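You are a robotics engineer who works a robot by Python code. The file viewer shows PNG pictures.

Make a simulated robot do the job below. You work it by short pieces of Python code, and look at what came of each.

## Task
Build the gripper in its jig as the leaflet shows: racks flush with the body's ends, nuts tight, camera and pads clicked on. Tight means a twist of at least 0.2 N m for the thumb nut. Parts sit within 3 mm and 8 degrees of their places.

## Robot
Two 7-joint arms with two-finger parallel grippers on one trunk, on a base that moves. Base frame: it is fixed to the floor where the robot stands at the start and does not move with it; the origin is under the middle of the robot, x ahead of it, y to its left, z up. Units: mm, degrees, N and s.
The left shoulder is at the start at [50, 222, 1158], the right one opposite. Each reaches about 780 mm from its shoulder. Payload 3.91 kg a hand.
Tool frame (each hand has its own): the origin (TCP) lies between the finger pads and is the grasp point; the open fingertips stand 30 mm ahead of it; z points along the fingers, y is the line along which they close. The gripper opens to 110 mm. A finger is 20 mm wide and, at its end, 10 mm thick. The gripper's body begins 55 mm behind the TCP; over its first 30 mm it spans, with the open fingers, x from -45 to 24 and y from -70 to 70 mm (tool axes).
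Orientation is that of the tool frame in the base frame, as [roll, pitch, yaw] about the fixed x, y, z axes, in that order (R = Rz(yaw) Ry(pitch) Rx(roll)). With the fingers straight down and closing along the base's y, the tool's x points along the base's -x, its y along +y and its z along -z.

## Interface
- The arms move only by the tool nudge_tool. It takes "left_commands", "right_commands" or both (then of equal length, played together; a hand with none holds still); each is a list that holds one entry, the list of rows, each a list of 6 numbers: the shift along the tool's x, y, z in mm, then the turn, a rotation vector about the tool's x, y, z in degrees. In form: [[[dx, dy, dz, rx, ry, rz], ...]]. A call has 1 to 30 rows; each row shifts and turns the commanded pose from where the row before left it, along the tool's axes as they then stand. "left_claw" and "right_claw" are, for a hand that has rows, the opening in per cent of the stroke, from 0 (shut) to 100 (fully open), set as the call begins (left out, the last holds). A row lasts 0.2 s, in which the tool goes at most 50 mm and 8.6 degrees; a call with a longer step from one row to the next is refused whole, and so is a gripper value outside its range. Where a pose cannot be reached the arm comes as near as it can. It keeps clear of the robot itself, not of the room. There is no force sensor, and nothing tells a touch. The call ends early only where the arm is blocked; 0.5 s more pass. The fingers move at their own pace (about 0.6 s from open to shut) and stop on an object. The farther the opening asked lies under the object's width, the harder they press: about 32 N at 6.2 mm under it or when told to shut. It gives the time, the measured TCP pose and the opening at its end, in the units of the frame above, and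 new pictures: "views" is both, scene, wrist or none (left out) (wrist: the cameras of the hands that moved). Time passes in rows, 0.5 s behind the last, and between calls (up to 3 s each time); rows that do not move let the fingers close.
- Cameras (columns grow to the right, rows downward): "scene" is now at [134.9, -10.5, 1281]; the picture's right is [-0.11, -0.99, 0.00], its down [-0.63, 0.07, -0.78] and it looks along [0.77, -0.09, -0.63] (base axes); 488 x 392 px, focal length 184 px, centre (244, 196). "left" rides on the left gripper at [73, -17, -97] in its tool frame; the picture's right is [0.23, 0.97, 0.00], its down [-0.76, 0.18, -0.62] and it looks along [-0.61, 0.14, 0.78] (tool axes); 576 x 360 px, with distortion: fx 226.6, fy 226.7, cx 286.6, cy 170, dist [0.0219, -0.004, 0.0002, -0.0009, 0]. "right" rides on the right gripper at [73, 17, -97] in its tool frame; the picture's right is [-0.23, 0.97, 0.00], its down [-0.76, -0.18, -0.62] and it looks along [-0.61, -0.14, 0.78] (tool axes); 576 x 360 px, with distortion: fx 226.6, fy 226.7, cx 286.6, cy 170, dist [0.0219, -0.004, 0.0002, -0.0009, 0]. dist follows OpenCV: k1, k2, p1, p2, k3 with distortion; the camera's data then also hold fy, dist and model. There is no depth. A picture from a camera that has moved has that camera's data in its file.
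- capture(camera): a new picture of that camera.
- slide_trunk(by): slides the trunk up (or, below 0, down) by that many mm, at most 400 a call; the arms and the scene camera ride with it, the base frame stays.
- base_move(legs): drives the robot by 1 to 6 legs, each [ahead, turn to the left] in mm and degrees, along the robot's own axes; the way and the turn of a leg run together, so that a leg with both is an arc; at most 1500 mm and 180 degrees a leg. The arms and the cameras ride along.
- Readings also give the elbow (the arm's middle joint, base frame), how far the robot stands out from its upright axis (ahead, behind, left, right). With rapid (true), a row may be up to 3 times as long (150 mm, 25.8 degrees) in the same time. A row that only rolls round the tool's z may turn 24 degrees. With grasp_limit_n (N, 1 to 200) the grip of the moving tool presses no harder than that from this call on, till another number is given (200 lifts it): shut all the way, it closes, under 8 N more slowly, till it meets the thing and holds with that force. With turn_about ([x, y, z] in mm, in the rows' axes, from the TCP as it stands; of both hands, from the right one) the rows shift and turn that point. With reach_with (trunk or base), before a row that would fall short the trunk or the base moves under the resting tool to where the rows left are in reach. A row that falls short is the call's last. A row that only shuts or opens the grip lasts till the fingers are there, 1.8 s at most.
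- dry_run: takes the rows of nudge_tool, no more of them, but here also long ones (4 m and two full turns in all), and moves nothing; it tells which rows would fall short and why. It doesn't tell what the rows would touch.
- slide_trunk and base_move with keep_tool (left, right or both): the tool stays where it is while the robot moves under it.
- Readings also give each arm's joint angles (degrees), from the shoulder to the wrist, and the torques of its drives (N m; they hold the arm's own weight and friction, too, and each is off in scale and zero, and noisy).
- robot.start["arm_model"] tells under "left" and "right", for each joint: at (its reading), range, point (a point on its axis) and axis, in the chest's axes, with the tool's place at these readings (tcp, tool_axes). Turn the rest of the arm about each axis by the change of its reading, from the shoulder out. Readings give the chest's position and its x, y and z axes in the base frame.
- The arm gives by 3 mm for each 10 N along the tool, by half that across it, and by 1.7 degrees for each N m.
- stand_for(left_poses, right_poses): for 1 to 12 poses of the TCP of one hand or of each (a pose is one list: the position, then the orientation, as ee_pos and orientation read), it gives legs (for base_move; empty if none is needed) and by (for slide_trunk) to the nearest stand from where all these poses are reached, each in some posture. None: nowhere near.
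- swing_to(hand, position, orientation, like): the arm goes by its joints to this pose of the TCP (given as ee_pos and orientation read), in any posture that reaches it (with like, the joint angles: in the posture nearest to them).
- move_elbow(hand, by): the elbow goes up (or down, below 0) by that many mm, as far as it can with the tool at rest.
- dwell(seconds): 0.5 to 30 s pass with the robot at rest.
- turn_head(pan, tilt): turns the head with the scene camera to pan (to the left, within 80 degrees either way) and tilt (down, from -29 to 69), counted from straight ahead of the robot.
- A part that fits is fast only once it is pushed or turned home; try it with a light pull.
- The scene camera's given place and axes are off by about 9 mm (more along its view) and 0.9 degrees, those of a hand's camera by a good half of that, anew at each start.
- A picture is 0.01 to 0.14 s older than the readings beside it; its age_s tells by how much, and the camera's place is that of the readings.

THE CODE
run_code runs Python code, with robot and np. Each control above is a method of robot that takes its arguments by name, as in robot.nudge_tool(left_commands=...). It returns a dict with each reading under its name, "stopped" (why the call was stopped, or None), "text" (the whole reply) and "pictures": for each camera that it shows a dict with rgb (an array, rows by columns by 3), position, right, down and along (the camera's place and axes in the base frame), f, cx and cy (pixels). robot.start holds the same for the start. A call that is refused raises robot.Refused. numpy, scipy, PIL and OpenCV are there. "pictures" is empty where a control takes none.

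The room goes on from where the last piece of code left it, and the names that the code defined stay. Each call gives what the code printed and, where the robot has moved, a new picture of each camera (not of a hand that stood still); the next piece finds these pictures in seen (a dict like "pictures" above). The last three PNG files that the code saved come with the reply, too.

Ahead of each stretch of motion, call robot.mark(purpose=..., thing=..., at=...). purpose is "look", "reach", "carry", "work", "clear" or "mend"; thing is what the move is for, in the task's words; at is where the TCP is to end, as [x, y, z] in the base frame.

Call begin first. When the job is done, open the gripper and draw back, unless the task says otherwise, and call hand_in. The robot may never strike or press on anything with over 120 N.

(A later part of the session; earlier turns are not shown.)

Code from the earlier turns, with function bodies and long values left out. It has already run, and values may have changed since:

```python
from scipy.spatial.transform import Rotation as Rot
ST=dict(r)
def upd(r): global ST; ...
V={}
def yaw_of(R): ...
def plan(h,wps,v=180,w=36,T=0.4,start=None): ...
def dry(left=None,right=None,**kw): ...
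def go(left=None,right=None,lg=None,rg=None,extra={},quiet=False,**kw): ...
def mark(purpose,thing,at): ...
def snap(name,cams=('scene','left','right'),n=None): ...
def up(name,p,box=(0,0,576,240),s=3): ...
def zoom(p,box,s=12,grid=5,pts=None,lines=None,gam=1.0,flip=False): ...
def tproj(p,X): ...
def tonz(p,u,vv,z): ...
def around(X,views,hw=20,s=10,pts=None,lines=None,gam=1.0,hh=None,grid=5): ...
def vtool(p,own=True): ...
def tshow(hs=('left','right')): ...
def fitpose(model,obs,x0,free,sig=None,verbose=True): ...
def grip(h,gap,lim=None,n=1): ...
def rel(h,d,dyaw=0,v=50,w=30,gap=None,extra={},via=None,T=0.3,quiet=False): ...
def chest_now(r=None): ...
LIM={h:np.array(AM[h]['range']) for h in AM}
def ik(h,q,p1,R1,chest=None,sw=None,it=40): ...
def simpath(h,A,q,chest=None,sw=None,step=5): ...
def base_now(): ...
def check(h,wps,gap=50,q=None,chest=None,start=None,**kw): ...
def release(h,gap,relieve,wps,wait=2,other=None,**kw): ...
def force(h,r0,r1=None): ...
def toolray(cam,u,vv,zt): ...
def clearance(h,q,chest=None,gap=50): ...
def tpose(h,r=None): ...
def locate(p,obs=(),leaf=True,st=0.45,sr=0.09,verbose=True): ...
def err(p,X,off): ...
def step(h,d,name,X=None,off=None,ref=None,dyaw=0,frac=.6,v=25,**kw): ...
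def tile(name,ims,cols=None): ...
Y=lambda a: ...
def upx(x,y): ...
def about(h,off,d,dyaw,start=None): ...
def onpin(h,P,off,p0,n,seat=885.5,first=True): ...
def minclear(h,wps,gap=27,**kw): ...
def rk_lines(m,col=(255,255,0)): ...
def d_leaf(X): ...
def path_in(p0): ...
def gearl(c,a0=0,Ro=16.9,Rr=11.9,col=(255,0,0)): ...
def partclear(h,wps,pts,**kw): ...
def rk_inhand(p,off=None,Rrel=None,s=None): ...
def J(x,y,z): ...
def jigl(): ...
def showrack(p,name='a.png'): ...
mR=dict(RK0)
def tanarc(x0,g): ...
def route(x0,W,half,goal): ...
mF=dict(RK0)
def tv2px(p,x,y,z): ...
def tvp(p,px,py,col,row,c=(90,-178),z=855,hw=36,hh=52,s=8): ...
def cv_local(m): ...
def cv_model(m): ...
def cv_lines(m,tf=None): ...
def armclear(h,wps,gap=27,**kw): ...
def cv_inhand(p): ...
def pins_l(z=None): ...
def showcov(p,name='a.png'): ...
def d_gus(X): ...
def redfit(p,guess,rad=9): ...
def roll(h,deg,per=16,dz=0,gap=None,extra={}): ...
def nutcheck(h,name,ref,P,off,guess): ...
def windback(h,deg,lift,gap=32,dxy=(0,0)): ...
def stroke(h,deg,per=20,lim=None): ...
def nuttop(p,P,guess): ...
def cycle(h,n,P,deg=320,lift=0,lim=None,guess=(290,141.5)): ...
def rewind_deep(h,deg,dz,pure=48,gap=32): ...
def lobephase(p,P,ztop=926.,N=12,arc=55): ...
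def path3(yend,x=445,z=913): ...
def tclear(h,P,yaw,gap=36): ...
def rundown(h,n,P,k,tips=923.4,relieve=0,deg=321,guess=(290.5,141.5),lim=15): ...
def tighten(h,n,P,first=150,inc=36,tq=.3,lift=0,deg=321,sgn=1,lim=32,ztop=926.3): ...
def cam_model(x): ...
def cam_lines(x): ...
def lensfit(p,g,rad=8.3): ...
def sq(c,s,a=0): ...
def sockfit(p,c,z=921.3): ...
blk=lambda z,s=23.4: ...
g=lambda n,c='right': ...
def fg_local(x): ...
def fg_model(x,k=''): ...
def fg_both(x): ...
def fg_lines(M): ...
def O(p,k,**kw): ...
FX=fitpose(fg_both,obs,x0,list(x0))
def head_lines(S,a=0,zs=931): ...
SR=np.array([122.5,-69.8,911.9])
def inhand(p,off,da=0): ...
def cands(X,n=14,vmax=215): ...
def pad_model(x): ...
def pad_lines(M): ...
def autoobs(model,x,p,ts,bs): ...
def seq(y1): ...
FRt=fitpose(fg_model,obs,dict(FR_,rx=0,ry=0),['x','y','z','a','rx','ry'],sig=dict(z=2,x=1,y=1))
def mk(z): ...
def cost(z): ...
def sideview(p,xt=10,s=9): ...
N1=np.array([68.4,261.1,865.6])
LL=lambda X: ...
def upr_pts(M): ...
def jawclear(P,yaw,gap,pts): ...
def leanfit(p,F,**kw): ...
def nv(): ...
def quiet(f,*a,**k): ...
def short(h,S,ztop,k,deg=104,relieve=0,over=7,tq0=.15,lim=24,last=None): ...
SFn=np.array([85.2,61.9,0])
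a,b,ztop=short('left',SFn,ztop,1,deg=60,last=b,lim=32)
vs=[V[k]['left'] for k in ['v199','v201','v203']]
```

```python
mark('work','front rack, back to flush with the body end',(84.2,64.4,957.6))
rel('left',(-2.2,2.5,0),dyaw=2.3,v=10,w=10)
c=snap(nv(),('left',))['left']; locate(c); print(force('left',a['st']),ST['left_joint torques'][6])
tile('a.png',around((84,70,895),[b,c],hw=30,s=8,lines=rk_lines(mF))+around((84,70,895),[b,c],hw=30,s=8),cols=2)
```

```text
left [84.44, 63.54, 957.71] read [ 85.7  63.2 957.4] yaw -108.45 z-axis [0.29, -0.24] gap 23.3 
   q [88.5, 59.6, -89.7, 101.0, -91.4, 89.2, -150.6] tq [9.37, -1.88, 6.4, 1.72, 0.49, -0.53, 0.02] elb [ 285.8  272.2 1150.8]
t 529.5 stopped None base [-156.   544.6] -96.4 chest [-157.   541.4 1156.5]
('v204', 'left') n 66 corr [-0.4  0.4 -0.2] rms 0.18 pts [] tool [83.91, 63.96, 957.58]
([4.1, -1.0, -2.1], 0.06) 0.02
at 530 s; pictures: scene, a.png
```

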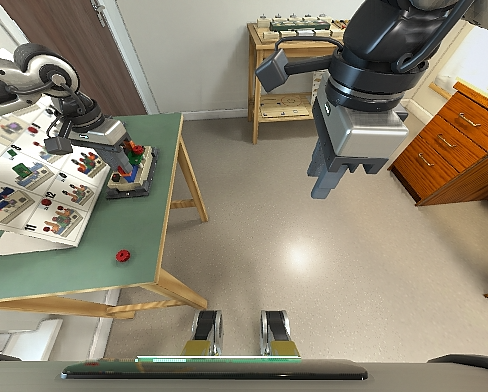

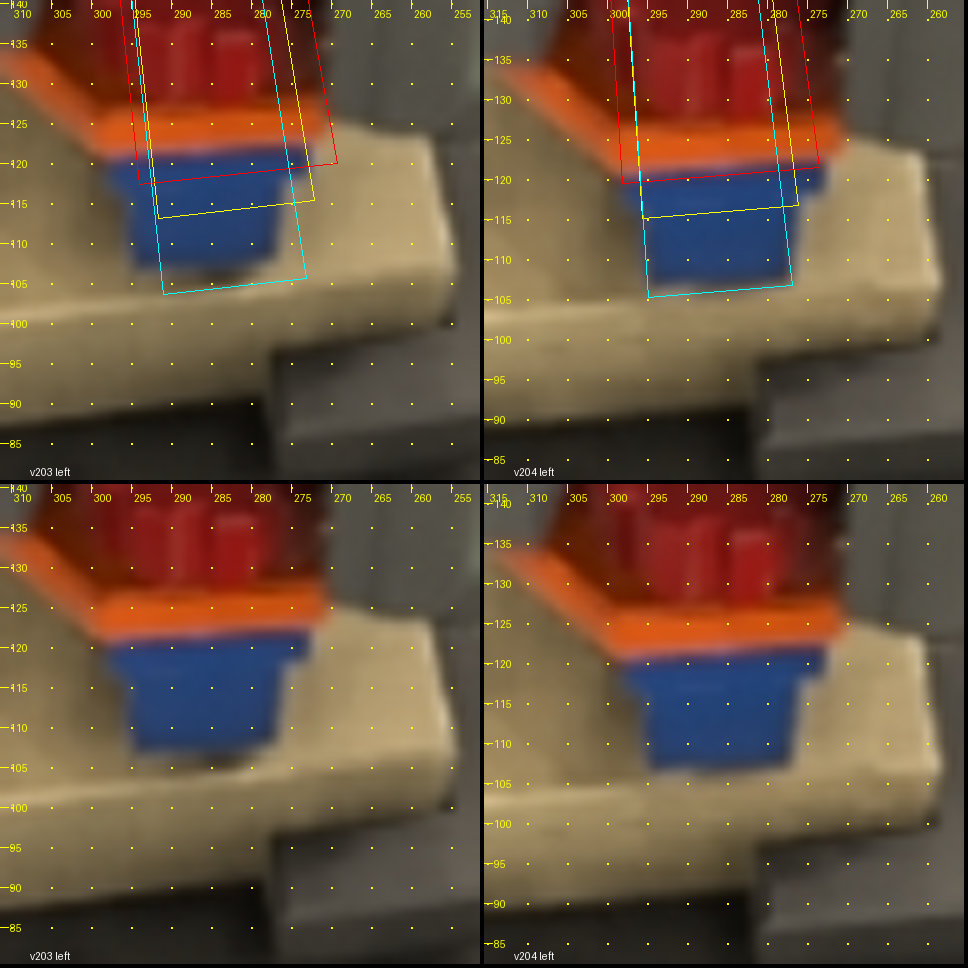

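```python
print([np.round(tonz(c,*q,886.8),1).tolist() for q in ((295,106.7),(277.3,107.2))])
ks=sorted([k for k in V if k[0]=='v' and k[1:].isdigit() and 160<=int(k[1:])<=182],key=lambda s:int(s[1:]))
for k in ks:
    for h in V[k]:
        if h=='scene': continue
        p=V[k][h]; tp,tR=vtool(p); print(k,h,np.round(tp,1).tolist(),'yaw %.1f'%yaw_of(tR),'gap',p['gap'],'q7',p['st'][h+'_joint angles'][6])
print(FRt); print(N1,SR)
```

```text
[[91.5, 70.7, 886.8], [77.6, 71.5, 886.8]]
v160 left [-34.4, 219.1, 1077.5] yaw 88.1 gap 24.1 q7 85.8
v160 right [-310.2, 257.0, 1079.2] yaw 169.6 gap 31.4 q7 4.2
v161 left [41.0, 191.0, 954.9] yaw 77.1 gap 37.4 q7 58.2
v162 left [44.8, 189.9, 925.5] yaw 76.6 gap 37.4 q7 56.8
v163 left [44.6, 189.9, 925.6] yaw 76.7 gap 18.8 q7 57.2
v164 left [103.5, 31.7, 1020.8] yaw -91.4 gap 18.8 q7 -141.2
v165 left [103.5, 32.9, 995.0] yaw -90.7 gap 18.8 q7 -140.4
v166 left [103.4, 33.7, 989.5] yaw -90.8 gap 18.8 q7 -140.2
v167 left [104.2, 33.8, 987.2] yaw -90.8 gap 18.8 q7 -140.4
v168 left [103.9, 34.0, 1021.2] yaw -90.8 gap 41.7 q7 -140.4
v169 left [114.9, 241.2, 913.7] yaw 14.7 gap 36.7 q7 -16.2
v170 left [114.5, 241.1, 889.8] yaw 14.6 gap 36.7 q7 -15.5
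v171 left [114.4, 241.1, 889.8] yaw 14.6 gap 23.4 q7 -15.5
v172 left [85.3, 62.1, 998.1] yaw 120.2 gap 23.4 q7 77.4
v173 left [86.5, 62.9, 971.8] yaw 120.1 gap 23.4 q7 77.1
v174 left [86.3, 61.7, 966.8] yaw 120.1 gap 23.4 q7 77.0
v175 left [86.4, 61.1, 963.3] yaw 120.1 gap 23.4 q7 76.8
v176 left [85.8, 61.5, 963.2] yaw 120.1 gap 23.4 q7 77.2
v177 left [85.7, 62.3, 962.0] yaw -110.6 gap 23.4 q7 -153.5
v178 left [85.8, 62.3, 961.1] yaw -6.6 gap 29.3 q7 -49.6
v179 left [85.3, 62.7, 960.5] yaw -110.8 gap 24.2 q7 -153.8
v180 left [85.4, 62.9, 961.1] yaw -6.7 gap 29.1 q7 -49.4
v181 left [85.7, 62.7, 960.4] yaw -110.9 gap 23.4 q7 -153.9
v182 left [85.7, 61.8, 960.3] yaw -6.6 gap 29.3 q7 -49.6
{'h': np.float64(6.2067932697424695), 't': np.float64(6.51912649193971), 'ux': np.float64(-19.89966730999353), 'uy': np.float64(27.525892592890877), 'wx': np.float64(9.825865427007445), 'wy': np.float64(4.448227299508796), 'H': np.float64(64.44440737224821), 'p': np.float64(9.793895711757681), 'q': np.float64(9.844956697003802), 'b': np.float64(13.734124050492474), 'e': np.float64(11.991035599498167), 'm': np.float64(0.6480127529936714), 'x1': np.float64(56.339816596147685), 'y1': np.float64(158.23907873906924), 'a1': np.float64(-13.010032690282278), 'x2': np.float64(340.95529019314836), 'y2': np.float64(-258.63172597914604), 'a2': np.float64(99.11582699668541), 'x': np.float64(122.21348271212103), 'y': np.float64(-69.42726357766311), 'z': np.float64(913.4710209944636), 'a': np.float64(-0.48598467626287173), 'rx': np.float64(-8.89501717627118), 'ry': np.float64(-7.761873934424614)}
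[ 68.4 261.1 865.6] [122.5 -69.8 911.9]
at 530 s; pictures: none, as the robot has not moved
```

```python
ptsR=upr_pts(fg_model(FRt)); FU=dict(FX,x=122.5,y=-69.8,z=912.5,a=0,rx=0,ry=0); ptsU=upr_pts(fg_model(FU))
print([(y,round(jawclear(np.array([121.5,-69.6,963]),y,23.4,ptsR),1),round(jawclear(np.array([122.5,-69.8,958]),y,29.5,ptsU),1)) for y in range(50,250,10)])
P0=tpose('left')[0]
wps=[(P0+[0,0,17],Y(-108.4),60),((82,105,985),Y(-92)),((68.4,245,945),Y(0)),((68.4,261.1,913),Y(15))]
FF=dict(FX,x=84.3,y=61.0,z=912.5,a=179.85,rx=0,ry=0); ptsF=upr_pts(fg_model(FF))
A=plan('left',wps,w=40); print(len(A)*.02,min(jawclear(x[:3],yaw_of(Rot.from_quat(x[3:]).as_matrix()),36,ptsF) for x in A[::2]),jawclear(P0,-108.4,30,ptsF))
q=check('left',wps,gap=36,w=40); dry(left=wps,w=40); print(armclear('left',wps,36,w=40),minclear('left',wps,36,w=40))
w2=[((68.4,261.1,930),Y(20)),((80,150,1035),Y(100)),((110,-30,1035),Y(170)),((121.2,-69.6,1020),Y(190)),((121.2,-69.6,998),Y(195))]
q=check('left',w2,gap=24,q=q,start=(np.array([68.4,261.1,889.]),Y(15)),w=40)
```

```text
[(50, np.float64(5.2), np.float64(0.0)), (60, np.float64(7.1), np.float64(0.0)), (70, np.float64(9.9), np.float64(3.7)), (80, np.float64(13.2), np.float64(8.0)), (90, np.float64(16.6), np.float64(12.9)), (100, np.float64(18.8), np.float64(15.6)), (110, np.float64(21.2), np.float64(18.5)), (120, np.float64(20.5), np.float64(19.0)), (130, np.float64(18.0), np.float64(15.9)), (140, np.float64(15.9), np.float64(12.9)), (150, np.float64(13.4), np.float64(10.1)), (160, np.float64(10.0), np.float64(7.2)), (170, np.float64(6.5), np.float64(3.7)), (180, np.float64(5.2), np.float64(0.0)), (190, np.float64(6.5), np.float64(0.0)), (200, np.float64(7.2), np.float64(0.0)), (210, np.float64(7.1), np.float64(0.0)), (220, np.float64(6.2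), np.float64(0.0)), (230, np.float64(5.2), np.float64(0.0)), (240, np.float64(7.1), np.float64(0.0))]
3.8000000000000003 5.805580429537673 6.760347263604483
left ik err 7.7 1.4 clear arm/tool/wall [ 17.2  95.1 183.3] joint margins [79. 68. 51.  0. 61. 23. 21.] end q [  81.   79.  -96.  144. -103.   83.   -1.] elbow [ 336.7  360.7 1142.4]
rows 19 left hand would fall short: row 18 (row 18: joint 4 at its end (1 is at the shoulder); short by 15.0 mm and 6.0 degrees; the last pose is in reach with the trunk moved by 50.0 mm; with reach_with the robot looks for a place from which the rows are in reach)
(array([ 17.2,  95.1, 183.3]), array([ 84.,  64., 958.])) [ 95.1  84.4  63.5 957.7]
left ik err 7.4 1.4 clear arm/tool/wall [ 32.3  86.6 183.1] joint margins [73. 62. 48.  0. 55. 15. 46.] end q [ 93.  39. -89.  54. -90.  94. 126.] elbow [ 203.5  206.4 1169.3]
at 530 s; pictures: scene
```

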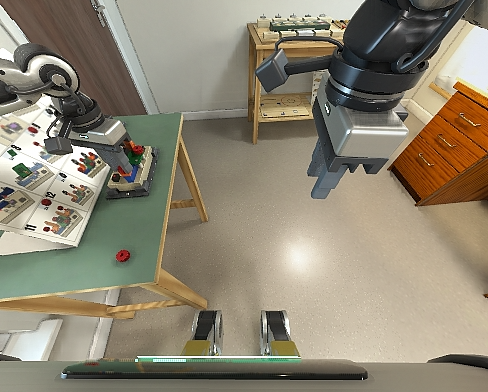

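```python
print(base_now())
q0=np.array(ST['left_joint angles']); cp,cR=chest_now()
def simz(dz,wps,gap=30):
    ch=(cp+[0,0,dz],cR); p,R=tpose('left'); q,_,_=ik('left',q0,p,R,ch); st=(p,R)
    for wp in wps:
        o=simpath('left',plan('left',[wp],start=st,v=400,w=90,T=0),q,ch,None,3); Q=np.array([a[0] for a in o]); q=Q[-1]; st=(np.array(wp[0],float),wp[1])
        C=np.array([clearance('left',q_,ch,gap) for q_ in Q]).min(0); mg=np.minimum(Q-LIM['left'][:,0],LIM['left'][:,1]-Q).min(0)
        print('  ',np.round(wp[0]),round(yaw_of(wp[1])),'err %.1f'%max(a[1] for a in o),np.round(C),'margin %.0f j%d'%(mg.min(),mg.argmin()+1),np.round(q))
allw=wps+[((68.4,261.1,889),Y(15))]+w2+[((122,-70,958),Y(120)),((122,-70,958),Y(69)),((122,-70,1020),Y(69)),((140,245,1020),Y(83)),((245,312,965),Y(83)),((355,318,945),Y(83)),((445,282,945),Y(83)),((460,200,940),Y(83)),((429,135,915),Y(83)),((429,135,885),Y(83)),((497,150,915),Y(89)),((497,150,885),Y(89))]
for dz in (0,65):
    print(dz); simz(dz,allw)
```

```text
[-156.   544.6  -96.4]
0
   [ 84.  64. 975.] -108 err 0.0 [ 17.  98. 236.] margin 21 j7 [  90.   60.  -89.  101.  -90.   91. -151.]
   [ 82 105 985] -92 err 0.0 [ 20. 106. 219.] margin 21 j7 [  91.   65.  -88.  111.  -88.   93. -129.]
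   [ 68. 245. 945.] 0 err 0.0 [ 26. 111. 185.] margin 1 j4 [ 86.  78. -92. 143. -95.  87. -19.]
   [ 68. 261. 913.] 15 err 7.7 [ 71.  99. 183.] margin 0 j4 [  81.   79.  -96.  144. -103.   83.   -1.]
   [ 68. 261. 889.] 15 err 7.7 [ 70.  94. 183.] margin 0 j4 [  77.   78.  -99.  144. -109.   80.   -1.]
   [ 68. 261. 930.] 20 err 11.6 [ 70.  94. 182.] margin 0 j4 [ 83.  80. -94. 144. -99.  85.   3.]
   [  80  150 1035] 100 err 11.6 [ 45. 103. 182.] margin 0 j4 [ 97.  69. -84. 121. -81. 100.  69.]
   [ 110  -30 1035] 170 err 0.0 [ 32. 106. 207.] margin 15 j6 [ 97.  46. -88.  69. -88.  98. 110.]
   [ 121.  -70. 1020.] -170 err 0.0 [ 62.  95. 286.] margin 17 j6 [ 95.  39. -89.  53. -90.  96. 120.]
   [121. -70. 998.] -165 err 0.0 [ 81.  87. 317.] margin 19 j6 [ 93.  39. -89.  54. -90.  94. 126.]
   [122 -70 958] 120 err 0.0 [ 72.  67. 315.] margin 21 j6 [ 89.  40. -90.  54. -90.  89.  51.]
   [122 -70 958] 69 err 0.0 [ 72.  64. 315.] margin 26 j6 [ 89.  40. -90.  54. -90.  89.  -0.]
   [ 122  -70 1020] 69 err 0.0 [ 72.  65. 315.] margin 19 j6 [ 95.  39. -89.  52. -90.  96.  -1.]
   [ 140  245 1020] 83 err 0.0 [ 30.  80. 166.] margin 5 j4 [ 99.  93. -84. 139. -80. 100.  46.]
   [245 312 965] 83 err 0.0 [ 84.  20. 164.] margin 3 j4 [ 94. 124. -93. 139. -91.  92.  14.]
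   [355 318 945] 83 err 0.0 [ 45. -24. 156.] margin 5 j4 [ 94. 128. -96. 119. -93.  89. -10.]
   [445 282 945] 83 err 0.1 [46. 22. 66.] margin 19 j2 [ 94. 117. -96.  94. -92.  88. -24.]
   [460 200 940] 83 err 0.1 [67. 67. 51.] margin 27 j6 [ 95. 101. -99.  77. -90.  86. -24.]
   [429 135 915] 83 err 0.1 [24. 23. 51.] margin 29 j6 [  93.   89. -103.   71.  -87.   80.  -19.]
   [429 135 885] 83 err 0.1 [23. 16. 82.] margin 35 j6 [  90.   88. -106.   69.  -84.   74.  -19.]
   [497 150 915] 89 err 0.0 [23. 16. 18.] margin 35 j6 [  92.   86. -104.   52.  -82.   80.  -29.]
   [497 150 885] 89 err 0.0 [53. 82. 18.] margin 35 j6 [  87.   84. -107.   50.  -77.   74.  -30.]
65
   [ 84.  64. 975.] -108 err 0.0 [ 46.  98. 238.] margin 21 j7 [  84.   59.  -92.  100.  -95.   83. -151.]
   [ 82 105 985] -92 err 0.0 [ 50. 106. 220.] margin 21 j7 [  84.   64.  -92.  111.  -95.   84. -129.]
   [ 68. 245. 945.] 0 err 0.0 [ 56. 111. 189.] margin 4 j4 [  74.   76.  -96.  140. -109.   79.  -18.]
   [ 68. 261. 913.] 15 err 0.0 [ 80. 104. 189.] margin 4 j4 [  68.   76.  -99.  140. -117.   75.   -0.]
   [ 68. 261. 889.] 15 err 0.0 [ 72.  94. 189.] margin 4 j4 [  65.   74. -101.  137. -121.   73.    0.]
   [ 68. 261. 930.] 20 err 0.0 [ 72.  94. 187.] margin 2 j4 [  70.   77.  -97.  142. -114.   78.    4.]
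   [  80  150 1035] 100 err 0.0 [ 72. 110. 187.] margin 2 j4 [ 84.  70. -83. 122. -91.  93.  69.]
   [ 110  -30 1035] 170 err 0.0 [ 56. 106. 204.] margin 22 j4 [ 86.  47. -83.  71. -94.  93. 110.]
   [ 121.  -70. 1020.] -170 err 0.0 [ 76.  95. 283.] margin 22 j6 [ 86.  40. -83.  54. -95.  91. 121.]
   [121. -70. 998.] -165 err 0.0 [ 95.  87. 316.] margin 24 j6 [ 83.  39. -84.  53. -95.  89. 125.]
   [122 -70 958] 120 err 0.0 [ 91.  67. 317.] margin 26 j6 [ 80.  38. -86.  51. -95.  84.  49.]
   [122 -70 958] 69 err 0.0 [ 91.  64. 321.] margin 31 j6 [ 80.  38. -86.  51. -94.  84.  -2.]
   [ 122  -70 1020] 69 err 0.0 [ 92.  65. 316.] margin 25 j6 [ 87.  40. -85.  54. -94.  90.  -0.]
   [ 140  245 1020] 83 err 0.0 [ 55.  80. 165.] margin 4 j4 [ 82.  95. -86. 140. -92.  87.  45.]
   [245 312 965] 83 err 0.0 [ 84.  20. 164.] margin 3 j4 [  75.  121.  -98.  137. -100.   71.   17.]
   [355 318 945] 83 err 0.0 [ 45. -24. 156.] margin 7 j4 [  76.  123. -101.  116.  -93.   66.   -8.]
   [445 282 945] 83 err 0.0 [46. 22. 66.] margin 24 j2 [  78.  113. -100.   92.  -86.   69.  -24.]
   [460 200 940] 83 err 0.0 [69. 67. 51.] margin 34 j2 [  80.   98. -100.   74.  -83.   71.  -25.]
   [429 135 915] 83 err 0.1 [28. 23. 51.] margin 44 j6 [  78.   85. -102.   67.  -81.   68.  -21.]
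   [429 135 885] 83 err 0.1 [20. 16. 82.] margin 43 j3 [  75.   83. -104.   64.  -78.   63.  -22.]
   [497 150 915] 89 err 0.0 [20. 16. 18.] margin 43 j3 [  75.   81. -102.   47.  -73.   69.  -32.]
   [497 150 885] 89 err 0.0 [45. 82. 18.] margin 40 j4 [  70.   78. -104.   42.  -67.   65.  -35.]
at 530 s; pictures: none, as the robot has not moved
```

```python
P0=tpose('left')[0]
wps=[(P0+[0,0,16],Y(-108.4),50),((82,115,985),Y(-95))]
mark('clear','thumb nut on the front finger stud',(82,115,985))
release('left',31,(0,0,0),wps,v=140,w=36)
p=snap(nv(),('left',))['left']; locate(p); vF=p
if not ST['stopped']:
    mark('reach','last thumb nut',(68.4,261.1,913))
    r=upd(robot.slide_trunk(by=70,keep_tool='left')); print(r['text'][:300]); tshow()
up('a.png',p,box=(130,20,450,260),s=3)
```

```text
left [81.1, 117.03, 985.35] read [ 80.9 116.8 984.4] yaw -94.94 z-axis [-0.21, 0.02] gap 31.5 
   q [90.6, 66.3, -87.0, 114.2, -88.2, 92.8, -130.4] tq [8.77, -0.23, 5.61, -0.02, -0.08, -0.03, 0.13] elb [ 303.2  297.6 1156.8]
t 532.1 stopped None base [-156.   544.6] -96.4 chest [-157.3  541.4 1156.5]
('v205', 'left') n 96 corr [-0.6 -0.4 -0.3] rms 0.19 pts [] tool [80.4, 116.74, 985.0]
time_s: 533.8
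left_ee_pos: [631.0, 60.4, 984.7]
left_orientation: [-179.7, 0.0, 91.1]
left_finger_gap: 31.5
left_joint angles: [83.2, 65.6, -92.3, 113.1, -95.7, 83.1, -130.6]
left_joint torques: [9.16, 0.81, 5.48, 0.85, -0.03, 0.02, 0.15]
left_elbow: [834.1, 264.5, 1209.3]
right_ee_pos: [228.2, 158.
left [80.2, 115.92, 984.09] read [ 80.5 115.6 984.7] yaw -94.99 z-axis [-0.33, 0.13] gap 31.5 
   q [83.2, 65.6, -92.3, 113.1, -95.7, 83.1, -130.6] tq [9.16, 0.81, 5.48, 0.85, -0.03, 0.02, 0.15] elb [ 303.8  297.4 1209.3]
right [-310.2, 256.23, 1149.07] read [-309.8  255.3 1150.1] yaw 169.66 z-axis [-0.18, 0.14] gap 31.4 
   q [101.8, 40.3, -76.9, 127.6, -69.9, 100.8, 4.2] tq [9.98, -0.52, 5.04, -1.87, 0.01, -0.02, 0.04] elb [-585.9  304.8 1278.2]
t 533.8 stopped None base [-156.   544.6] -96.4 chest [-157.   540.8 1225.9]
at 534 s; pictures: scene, right, left, a.png
```

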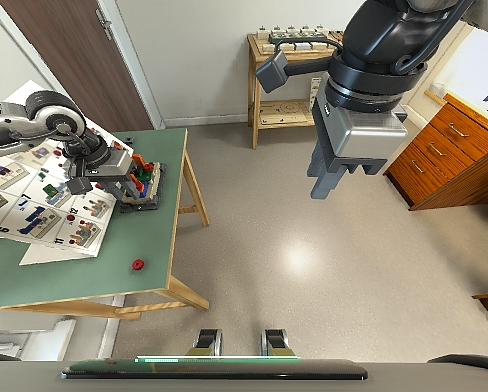

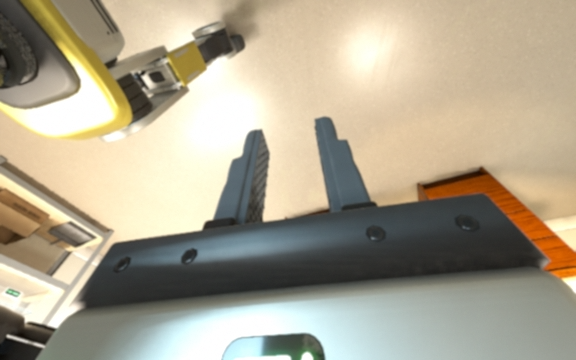

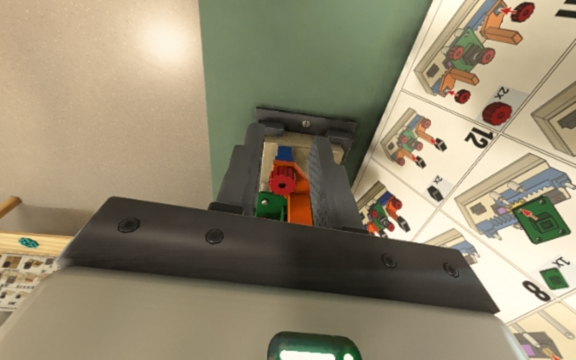

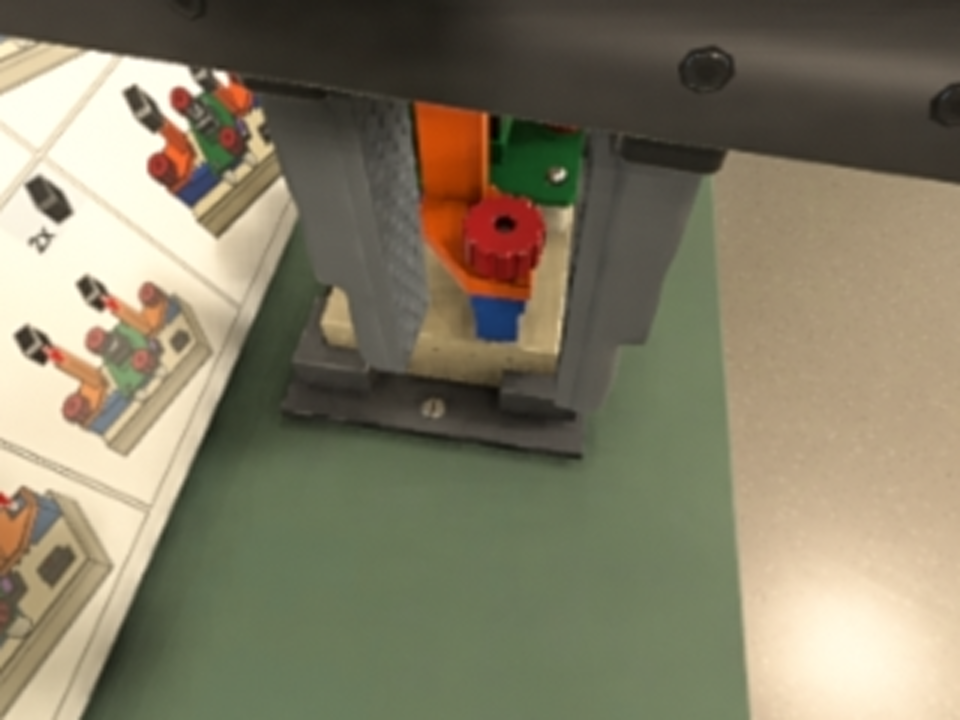

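```python
tile('b.png',around((84,70,905),[vF],hw=30,hh=35,s=10,lines=rk_lines(mF)+fg_lines(fg_model(FF)))+around((84,70,905),[vF],hw=30,hh=35,s=10),cols=2)
wps=[((70,235,935),Y(0)),((68.4,261.1,913),Y(15))]
t=dry(left=wps,w=40); print(armclear('left',wps,36,w=40),minclear('left',wps,36,w=40))
if 'every row' in t:
    go(left=wps,lg=36,w=40)
    p=snap(nv(),('left',))['left']; locate(p); print(tproj(p,N1)); vN=p
    tile('a.png',around(N1,[p],hw=30,s=10,pts=[N1]))
```

```text
rows 16 every row is in reach
(array([ 60.2, 103.4, 189.8]), array([ 80., 116., 984.])) [103.4  68.4 261.  913.1]
left [68.99, 261.54, 912.37] read [ 69.5 261.1 913.1] yaw 14.97 z-axis [-0.26, -0.09] gap 36.1 
   q [63.4, 75.8, -95.9, 139.1, -118.9, 74.8, -1.1] tq [5.72, 2.26, 4.06, 2.09, -0.03, 0.02, 0.09] elb [ 330.7  353.8 1187.8]
t 537.4 stopped None base [-156.   544.6] -96.4 chest [-157.5  541.3 1228.7]
('v206', 'left') n 6 corr [-0.1 -0.3  0.3] rms 0.20 pts [] tool [69.02, 261.1, 912.68]
[[287.1 129.6]]
at 537 s; pictures: scene, left, b.png, a.png
```

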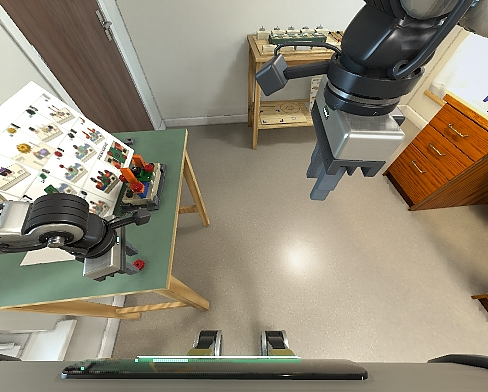

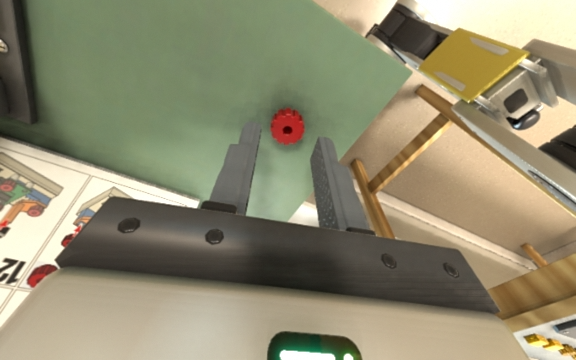

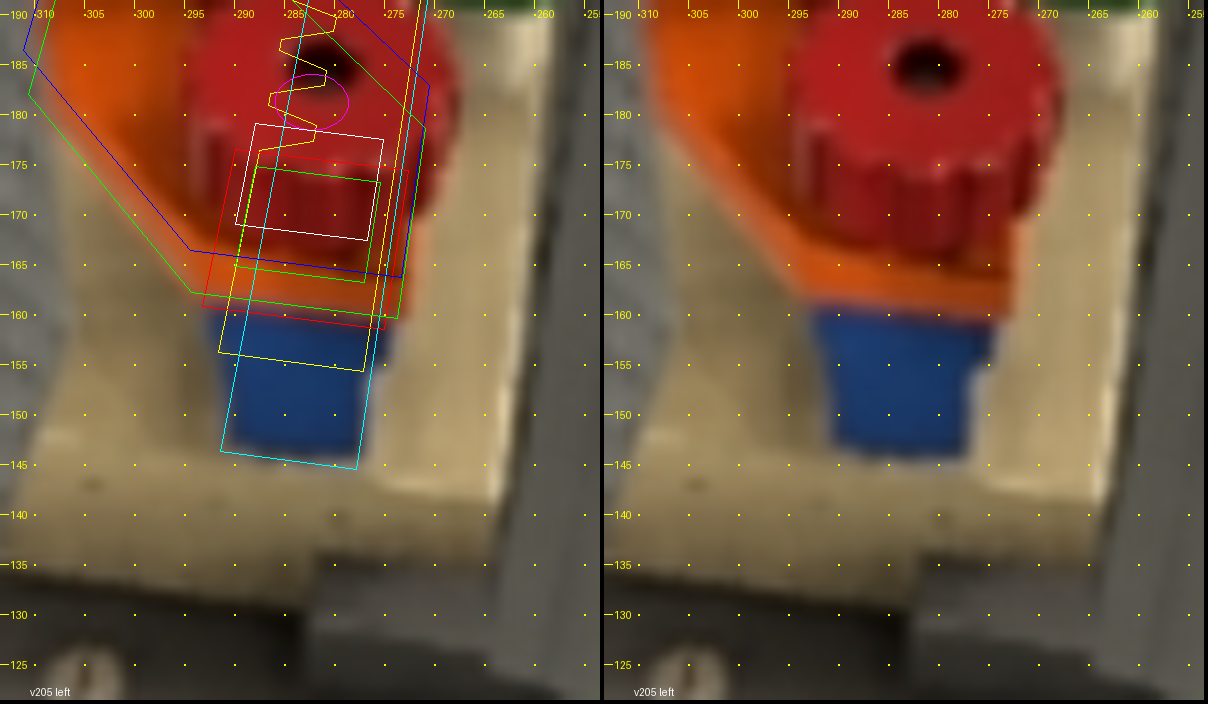

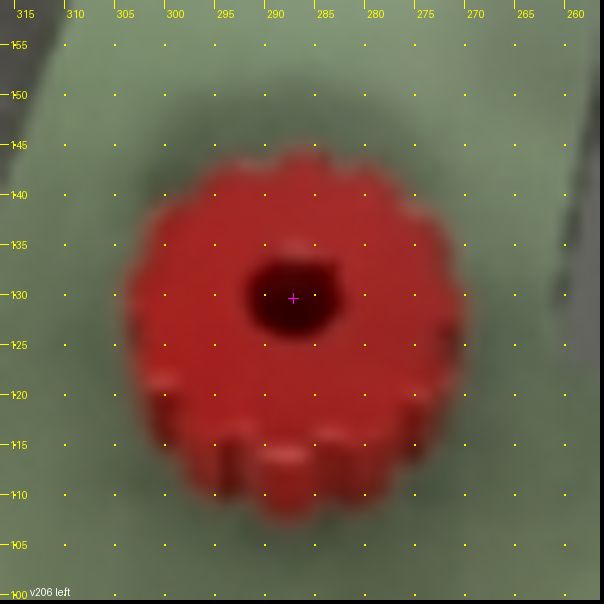

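```python
u,v_,rr=redfit(vN,(287,130),9); Nn=tonz(vN,u,v_,865.6); print(u,v_,rr,Nn)
tp=vtool(vN)[0]; d=np.r_[Nn[:2]-tp[:2],889.2-tp[2]]; print(d)
mark('reach','last thumb nut',(Nn[0],Nn[1],889.2))
p,_=step('left',d,nv(),v=45); vN2=p
u,v_,rr=redfit(p,tproj(p,Nn)[0],10); print(u,v_,tonz(p,u,v_,865.6))
e=tonz(p,u,v_,865.6)-vtool(p)[0]; print(e)
if np.hypot(*e[:2])<1.6:
    grip('left',0,lim=30); p=snap(nv(),('left',))['left']; locate(p); vN3=p
    u,v_,rr=redfit(p,(u,v_),10); zt=vtool(p)[0][2]-865.6; print(u,v_,rr,zt,toolray('left',u,v_,zt))
up('a.png',p,box=(200,60,380,220),s=4)
```

```text
287.00253391754205 129.53967164651849 4.14472656883733 [ 68.4 261.  865.6]
[ -0.6  -0.  -23.5]
left [68.79, 261.48, 890.36] read [ 69.1 261.2 890.7] yaw 14.71 z-axis [-0.27, -0.06] gap 36.1 
   q [60.4, 74.0, -97.4, 136.4, -122.8, 72.2, -0.5] tq [5.03, 2.74, 3.26, 2.67, -0.18, -0.08, 0.16] elb [ 325.4  348.5 1178.6]
t 538.8 stopped None base [-156.   544.6] -96.4 chest [-157.6  541.2 1228.7]
('v207', 'left') no landmarks; tool [68.79, 261.48, 890.36]
286.4518709677419 146.14425806451612 [ 68.5 261.2 865.6]
[ -0.3  -0.3 -24.8]
left [68.68, 261.45, 890.26] read [ 69.1 261.2 890.6] yaw 14.72 z-axis [-0.27, -0.06] gap 23.3 
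   q [60.4, 74.0, -97.4, 136.4, -122.8, 72.1, -0.5] tq [5.57, 2.66, 3.55, 2.88, -0.18, -0.07, 0.16] elb [ 325.4  348.5 1178.6]
t 539.4 stopped None base [-156.   544.6] -96.4 chest [-157.6  541.2 1228.7]
('v208', 'left') no landmarks; tool [68.68, 261.45, 890.26]
286.6328217976824 146.21916692765427 4.267833061723377 24.659948782560946 [ 0.3 -0.1 24.7]
at 539 s; pictures: scene, left, a.png
```

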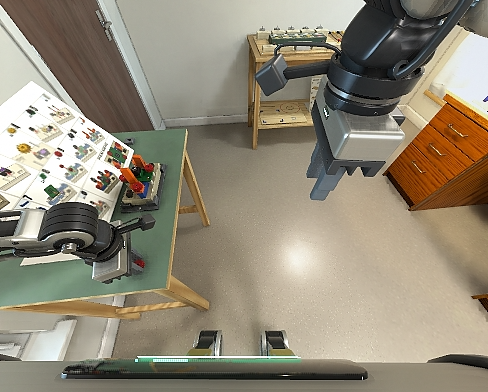

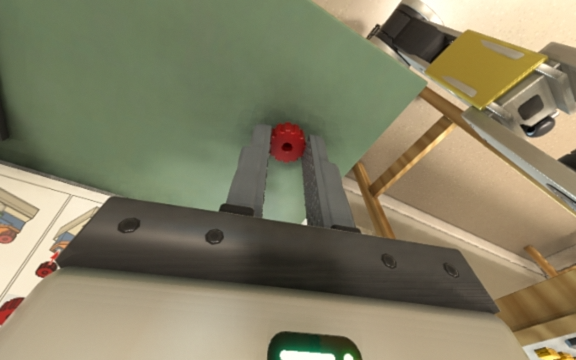

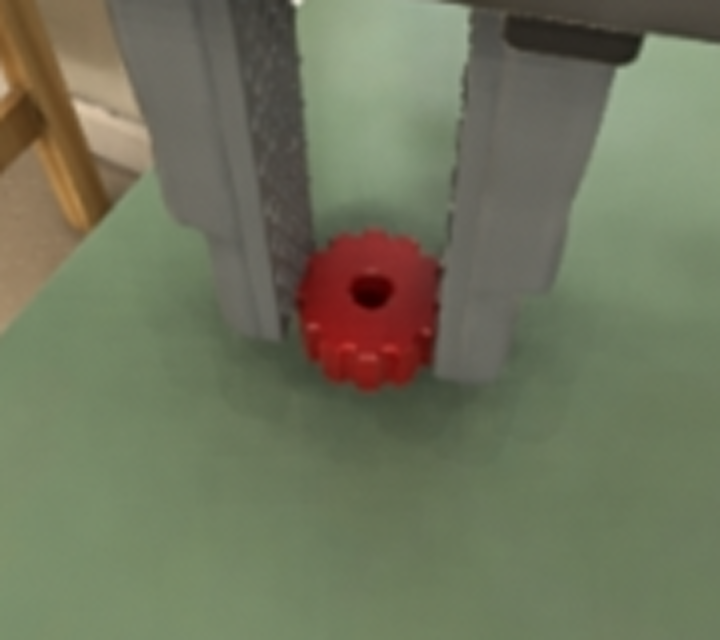

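```python
offN=np.array([0.3,-0.1,39.5])
w2=[((68.7,258,915),Y(22)),((78,170,1010),Y(80)),((92,90,1035),Y(112)),((110,-25,1035),Y(158)),((121.5,-69.6,1020),Y(175)),((121.5,-69.6,1002),Y(175),60)]
t=dry(left=w2,w=40); print(armclear('left',w2,24,w=40),minclear('left',w2,24,w=40))
A=plan('left',w2,w=40); allp=np.r_[ptsF,ptsR,ptsU]; print(min(np.linalg.norm(allp-(x[:3]-[0,0,32]),axis=1).min() for x in A[::2]))
if 'every row' in t:
    mark('carry','last thumb nut to the rear finger stud',(121.5,-69.6,963))
    go(left=w2,w=40)
    p=snap(nv(),('left',))['left']; locate(p); vH=p
    tile('a.png',around((121.2,-69.6,932.2),[p],hw=22,s=14,pts=[(121.2,-69.6,932.2)])+around((110,-55,935),[p],hw=55,s=5,lines=fg_lines(fg_model(FRt))+rk_lines(mR)),cols=2)
```

```text
rows 24 every row is in reach
(array([ 53.5,  80.5, 190.4]), array([  99.,   47., 1035.])) [  80.5  121.5  -69.6 1002.1]
18.36764087528029
left [122.16, -70.11, 1000.38] read [ 123.1  -71.  1000.8] yaw 175.26 z-axis [0.39, 0.01] gap 23.3 
   q [81.8, 39.0, -80.8, 53.0, -97.9, 89.5, 105.3] tq [13.47, 0.03, 4.14, 0.99, -0.06, 0.04, 0.03] elb [ 200.1  208.5 1196.4]
t 544.6 stopped None base [-156.   544.6] -96.4 chest [-158.   541.4 1227.1]
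('v209', 'left') n 15 corr [-0.5  0.5 -0.2] rms 0.08 pts [] tool [121.54, -69.41, 1000.21]
at 545 s; pictures: scene, left, a.png
```

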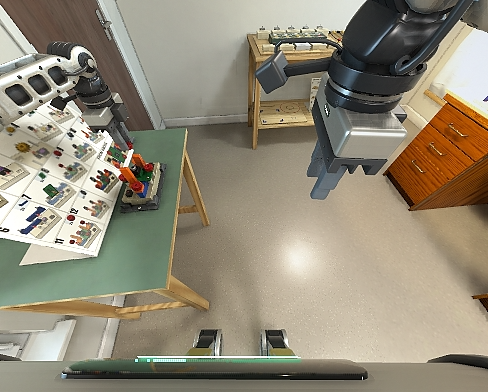

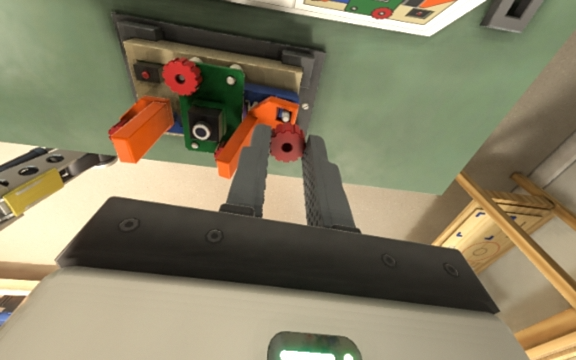

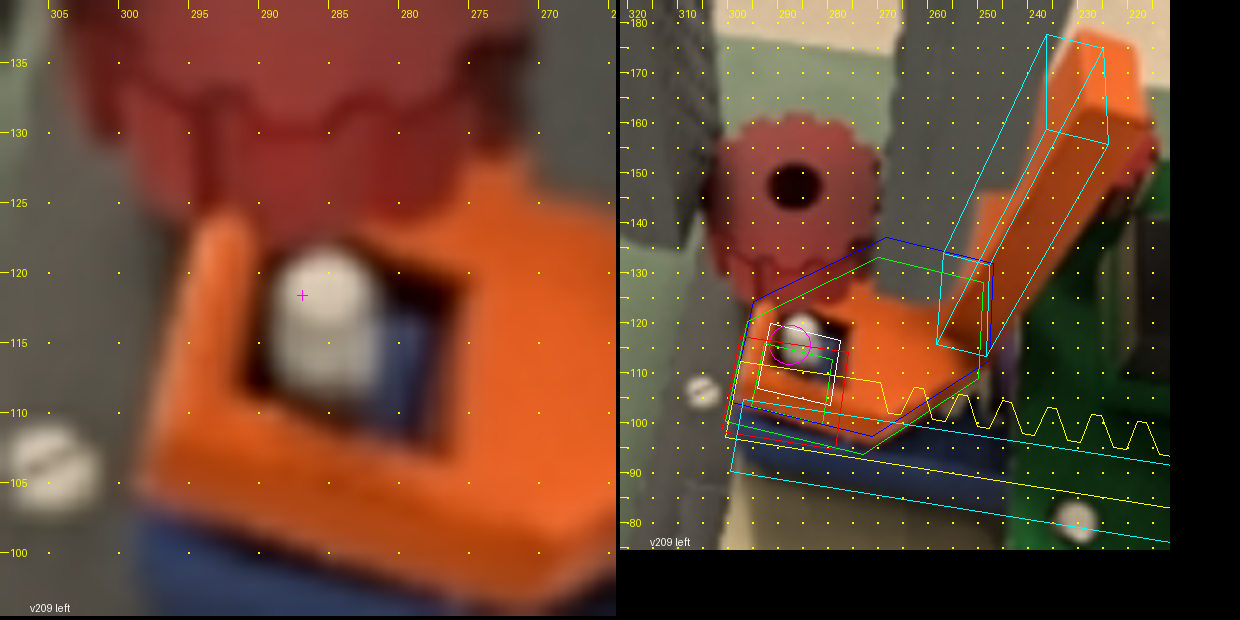

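```python
M=fg_model(FRt); print({k:np.round(tproj(vH,M[k])[0],1).tolist() for k in M})
tile('a.png',[zoom(vH,(210,85,310,185),s=11,flip=True,gam=.8)])
print(tonz(vH,285.2,118.9,932.2))
```

```text
{'hpp': [279.3, 103.3], 'hbpp': [280.9, 99.6], 'upp': [223.6, 155.5], 'bpp': [248.2, 113.2], 'hpm': [294.0, 106.8], 'hbpm': [295.2, 103.0], 'upm': [236.1, 158.5], 'bpm': [258.1, 115.5], 'hmm': [291.4, 119.6], 'hbmm': [292.6, 115.7], 'umm': [236.1, 177.4], 'bmm': [256.7, 133.6], 'hmp': [277.4, 116.2], 'hbmp': [278.9, 112.4], 'ump': [224.6, 174.6], 'bmp': [247.4, 131.4], 'A': [299.2, 103.9], 'A0': [300.2, 100.1], 'B': [270.9, 97.1], 'B0': [272.7, 93.5], 'C': [247.5, 112.3], 'C0': [249.7, 108.6], 'D': [246.7, 131.8], 'D0': [248.8, 127.9], 'E': [268.1, 136.9], 'E0': [269.7, 133.0], 'F': [294.7, 124.1], 'F0': [295.8, 120.1]}
[120.5 -68.3 932.2]
at 545 s; pictures: a.png
```

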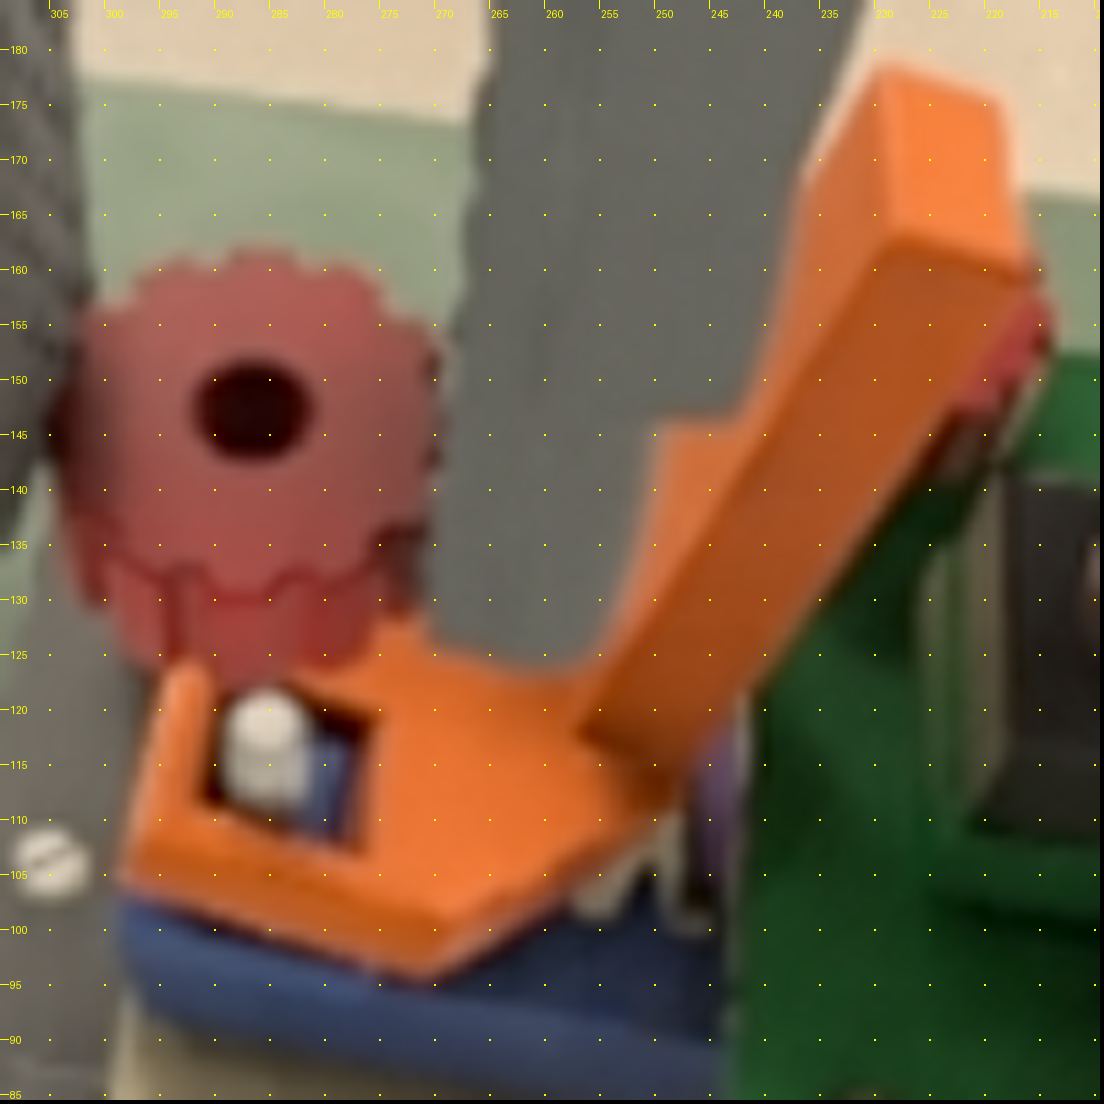

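```python
ob=O(vH,'',upp=(215.8,159.5),upm=(228.3,163),umm=(229.5,178.7),ump=(218.8,175.3),bpm=(257,117.7),hpp=(276.8,106.7),hpm=(291.8,111.7),hmp=(275.3,119.3),A0=(298.8,103.8),B0=(270.5,95.5),A=(297.2,107.8),B=(269,100.5))
FR2=fitpose(fg_model,ob,FRt,['x','y','z','a','rx','ry'])
M2=fg_model(FR2); print({k:np.round(M2[k],1).tolist() for k in ['A','B','C0','D0','E0','F','A0','F0','upp','umm','hbpp','hbpm','hbmm','hbmp']})
tile('a.png',around((110,-55,935),[vH],hw=55,s=9,lines=fg_lines(M2)+rk_lines(mR)))
print([np.round(tonz(vH,*q),1).tolist() for q in ((299,102,912),(298.3,93.3,904.6),(244,82,904.6))])
```

```text
{'x': '120.65+-0.19', 'y': '-68.52+-0.10', 'z': '916.31+-0.34', 'a': '0.55+-0.41', 'rx': '-14.27+-0.40', 'ry': '-12.39+-0.45'} res [ 0.5 -0.4 -0.4 -0.2 -0.1  0.6 -0.   0.6 -0.  -0.7  0.3 -0.1 -0.2 -0.8  0.3 -0.4 -0.3  0.3  0.8  0.7 -0.6  0.6 -0.3 -0.2]
{'A': [128.4, -76.4, 927.0], 'B': [129.4, -53.5, 921.3], 'C0': [112.9, -37.0, 906.4], 'D0': [92.4, -37.2, 901.9], 'E0': [91.5, -57.2, 906.9], 'F': [109.3, -76.6, 922.8], 'A0': [129.8, -78.0, 920.8], 'F0': [110.7, -78.2, 916.6], 'upp': [98.7, -21.9, 967.5], 'umm': [79.1, -30.7, 965.4], 'hbpp': [127.0, -62.4, 916.2], 'hbpm': [126.4, -74.5, 919.1], 'hbmm': [114.3, -74.6, 916.5], 'hbmp': [114.9, -62.6, 913.5]}
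[[128.3, -79.0, 912.0], [133.0, -77.8, 904.6], [135.4, -31.0, 904.6]]
at 545 s; pictures: a.png
```

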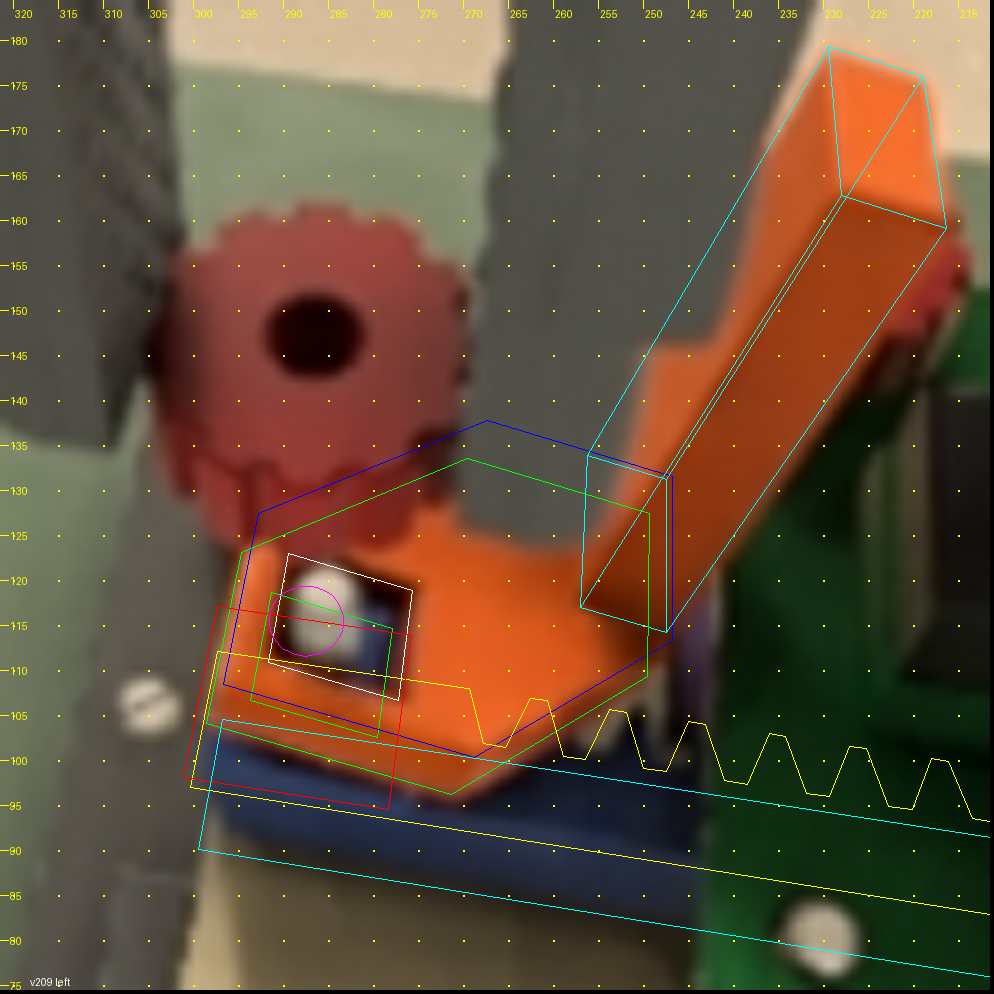

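```python
u,v_,rr=redfit(vH,(286.7,147),10); print(u,v_,toolray('left',u,v_,24.7))
SRt=np.array([120.5,-68.3,932.2])
e=err(vH,SRt+[0,0,1.5],offN)
p,e=step('left',e,nv(),SRt+[0,0,1.5],offN,ref=vH,v=35); vH2=p
up('a.png',p,box=(180,40,400,220),s=4)
```

```text
286.45480231915684 147.08549967478655 [-0.4 -0.  24.7]
part at [122.1, -69.29, 960.71] yaw 175.22 error [-1.6, 0.99, -27.01]
left [119.57, -69.2, 974.99] read [119.4 -69.6 974.6] yaw 175.22 z-axis [0.35, -0.03] gap 23.3 
   q [79.3, 38.3, -81.1, 52.1, -98.3, 86.7, 105.2] tq [13.73, 0.34, 4.08, 0.84, -0.06, -0.1, 0.14] elb [ 198.1  209.6 1187. ]
t 546.1 stopped None base [-156.   544.6] -96.4 chest [-158.   541.3 1227.1]
('v210', 'left') n 11 corr [-0.4  0.  -0.1] rms 0.09 pts [] tool [119.03, -69.08, 975.01]
part at [119.55, -69.04, 935.51] yaw 175.20 error [0.95, 0.74, -1.81]
force ([0.0, 0.7, 0.2], -0.11)
at 546 s; pictures: scene, left, a.png
```

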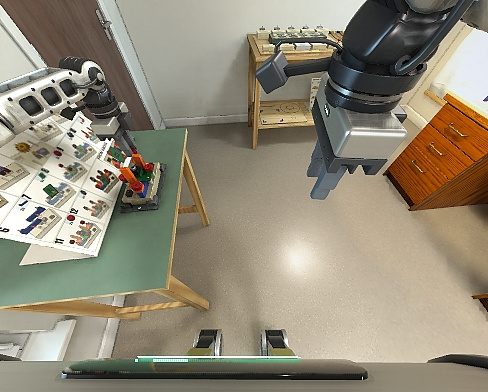

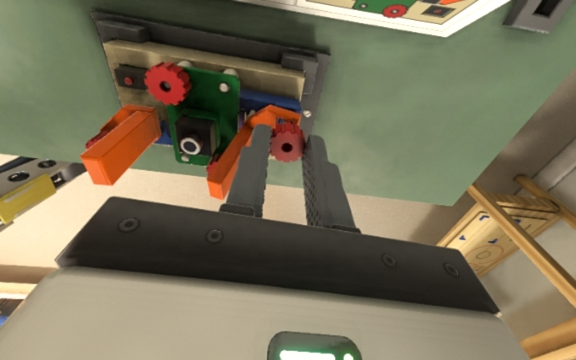

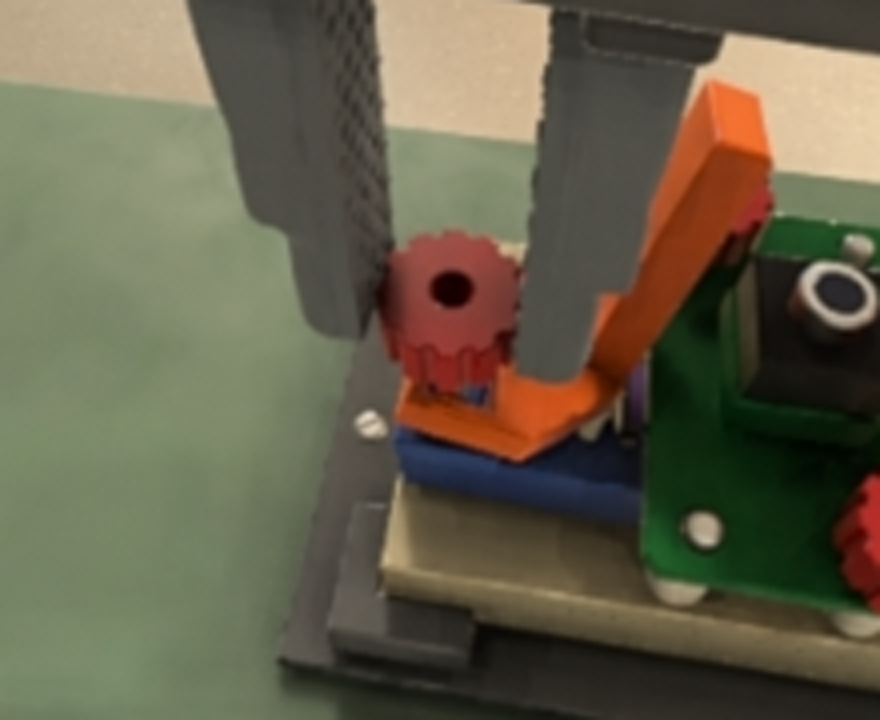

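```python
offN=np.array([-0.1,0,39.3])
p,e=step('left',(1.25,0.7,-7.0),nv(),SRt,offN,ref=vH2,frac=.25,v=14); vH3=p
print(redfit(p,(286.5,147),10))
up('a.png',p,box=(180,40,400,220),s=4)
```

```text
left [121.49, -68.64, 968.67] read [121.9 -69.  968.8] yaw 175.34 z-axis [0.34, -0.06] gap 23.3 
   q [78.6, 38.4, -81.2, 52.0, -98.4, 85.9, 104.9] tq [13.39, 0.87, 4.07, 1.34, -0.18, -0.14, 0.19] elb [ 199.2  209.2 1182.6]
t 547.2 stopped None base [-156.   544.6] -96.4 chest [-157.9  541.3 1227.1]
('v211', 'left') n 15 corr [-0.5  0.2 -0.6] rms 0.10 pts [] tool [120.95, -68.19, 968.09]
part at [121.07, -68.18, 928.79] yaw 175.17 error [-0.57, -0.12, 3.41]
force ([-0.2, 0.3, 0.4], -0.04)
(np.float64(286.4589586999275), np.float64(147.1443604871821), np.float64(4.901523846613292))
at 547 s; pictures: scene, left, a.png
```

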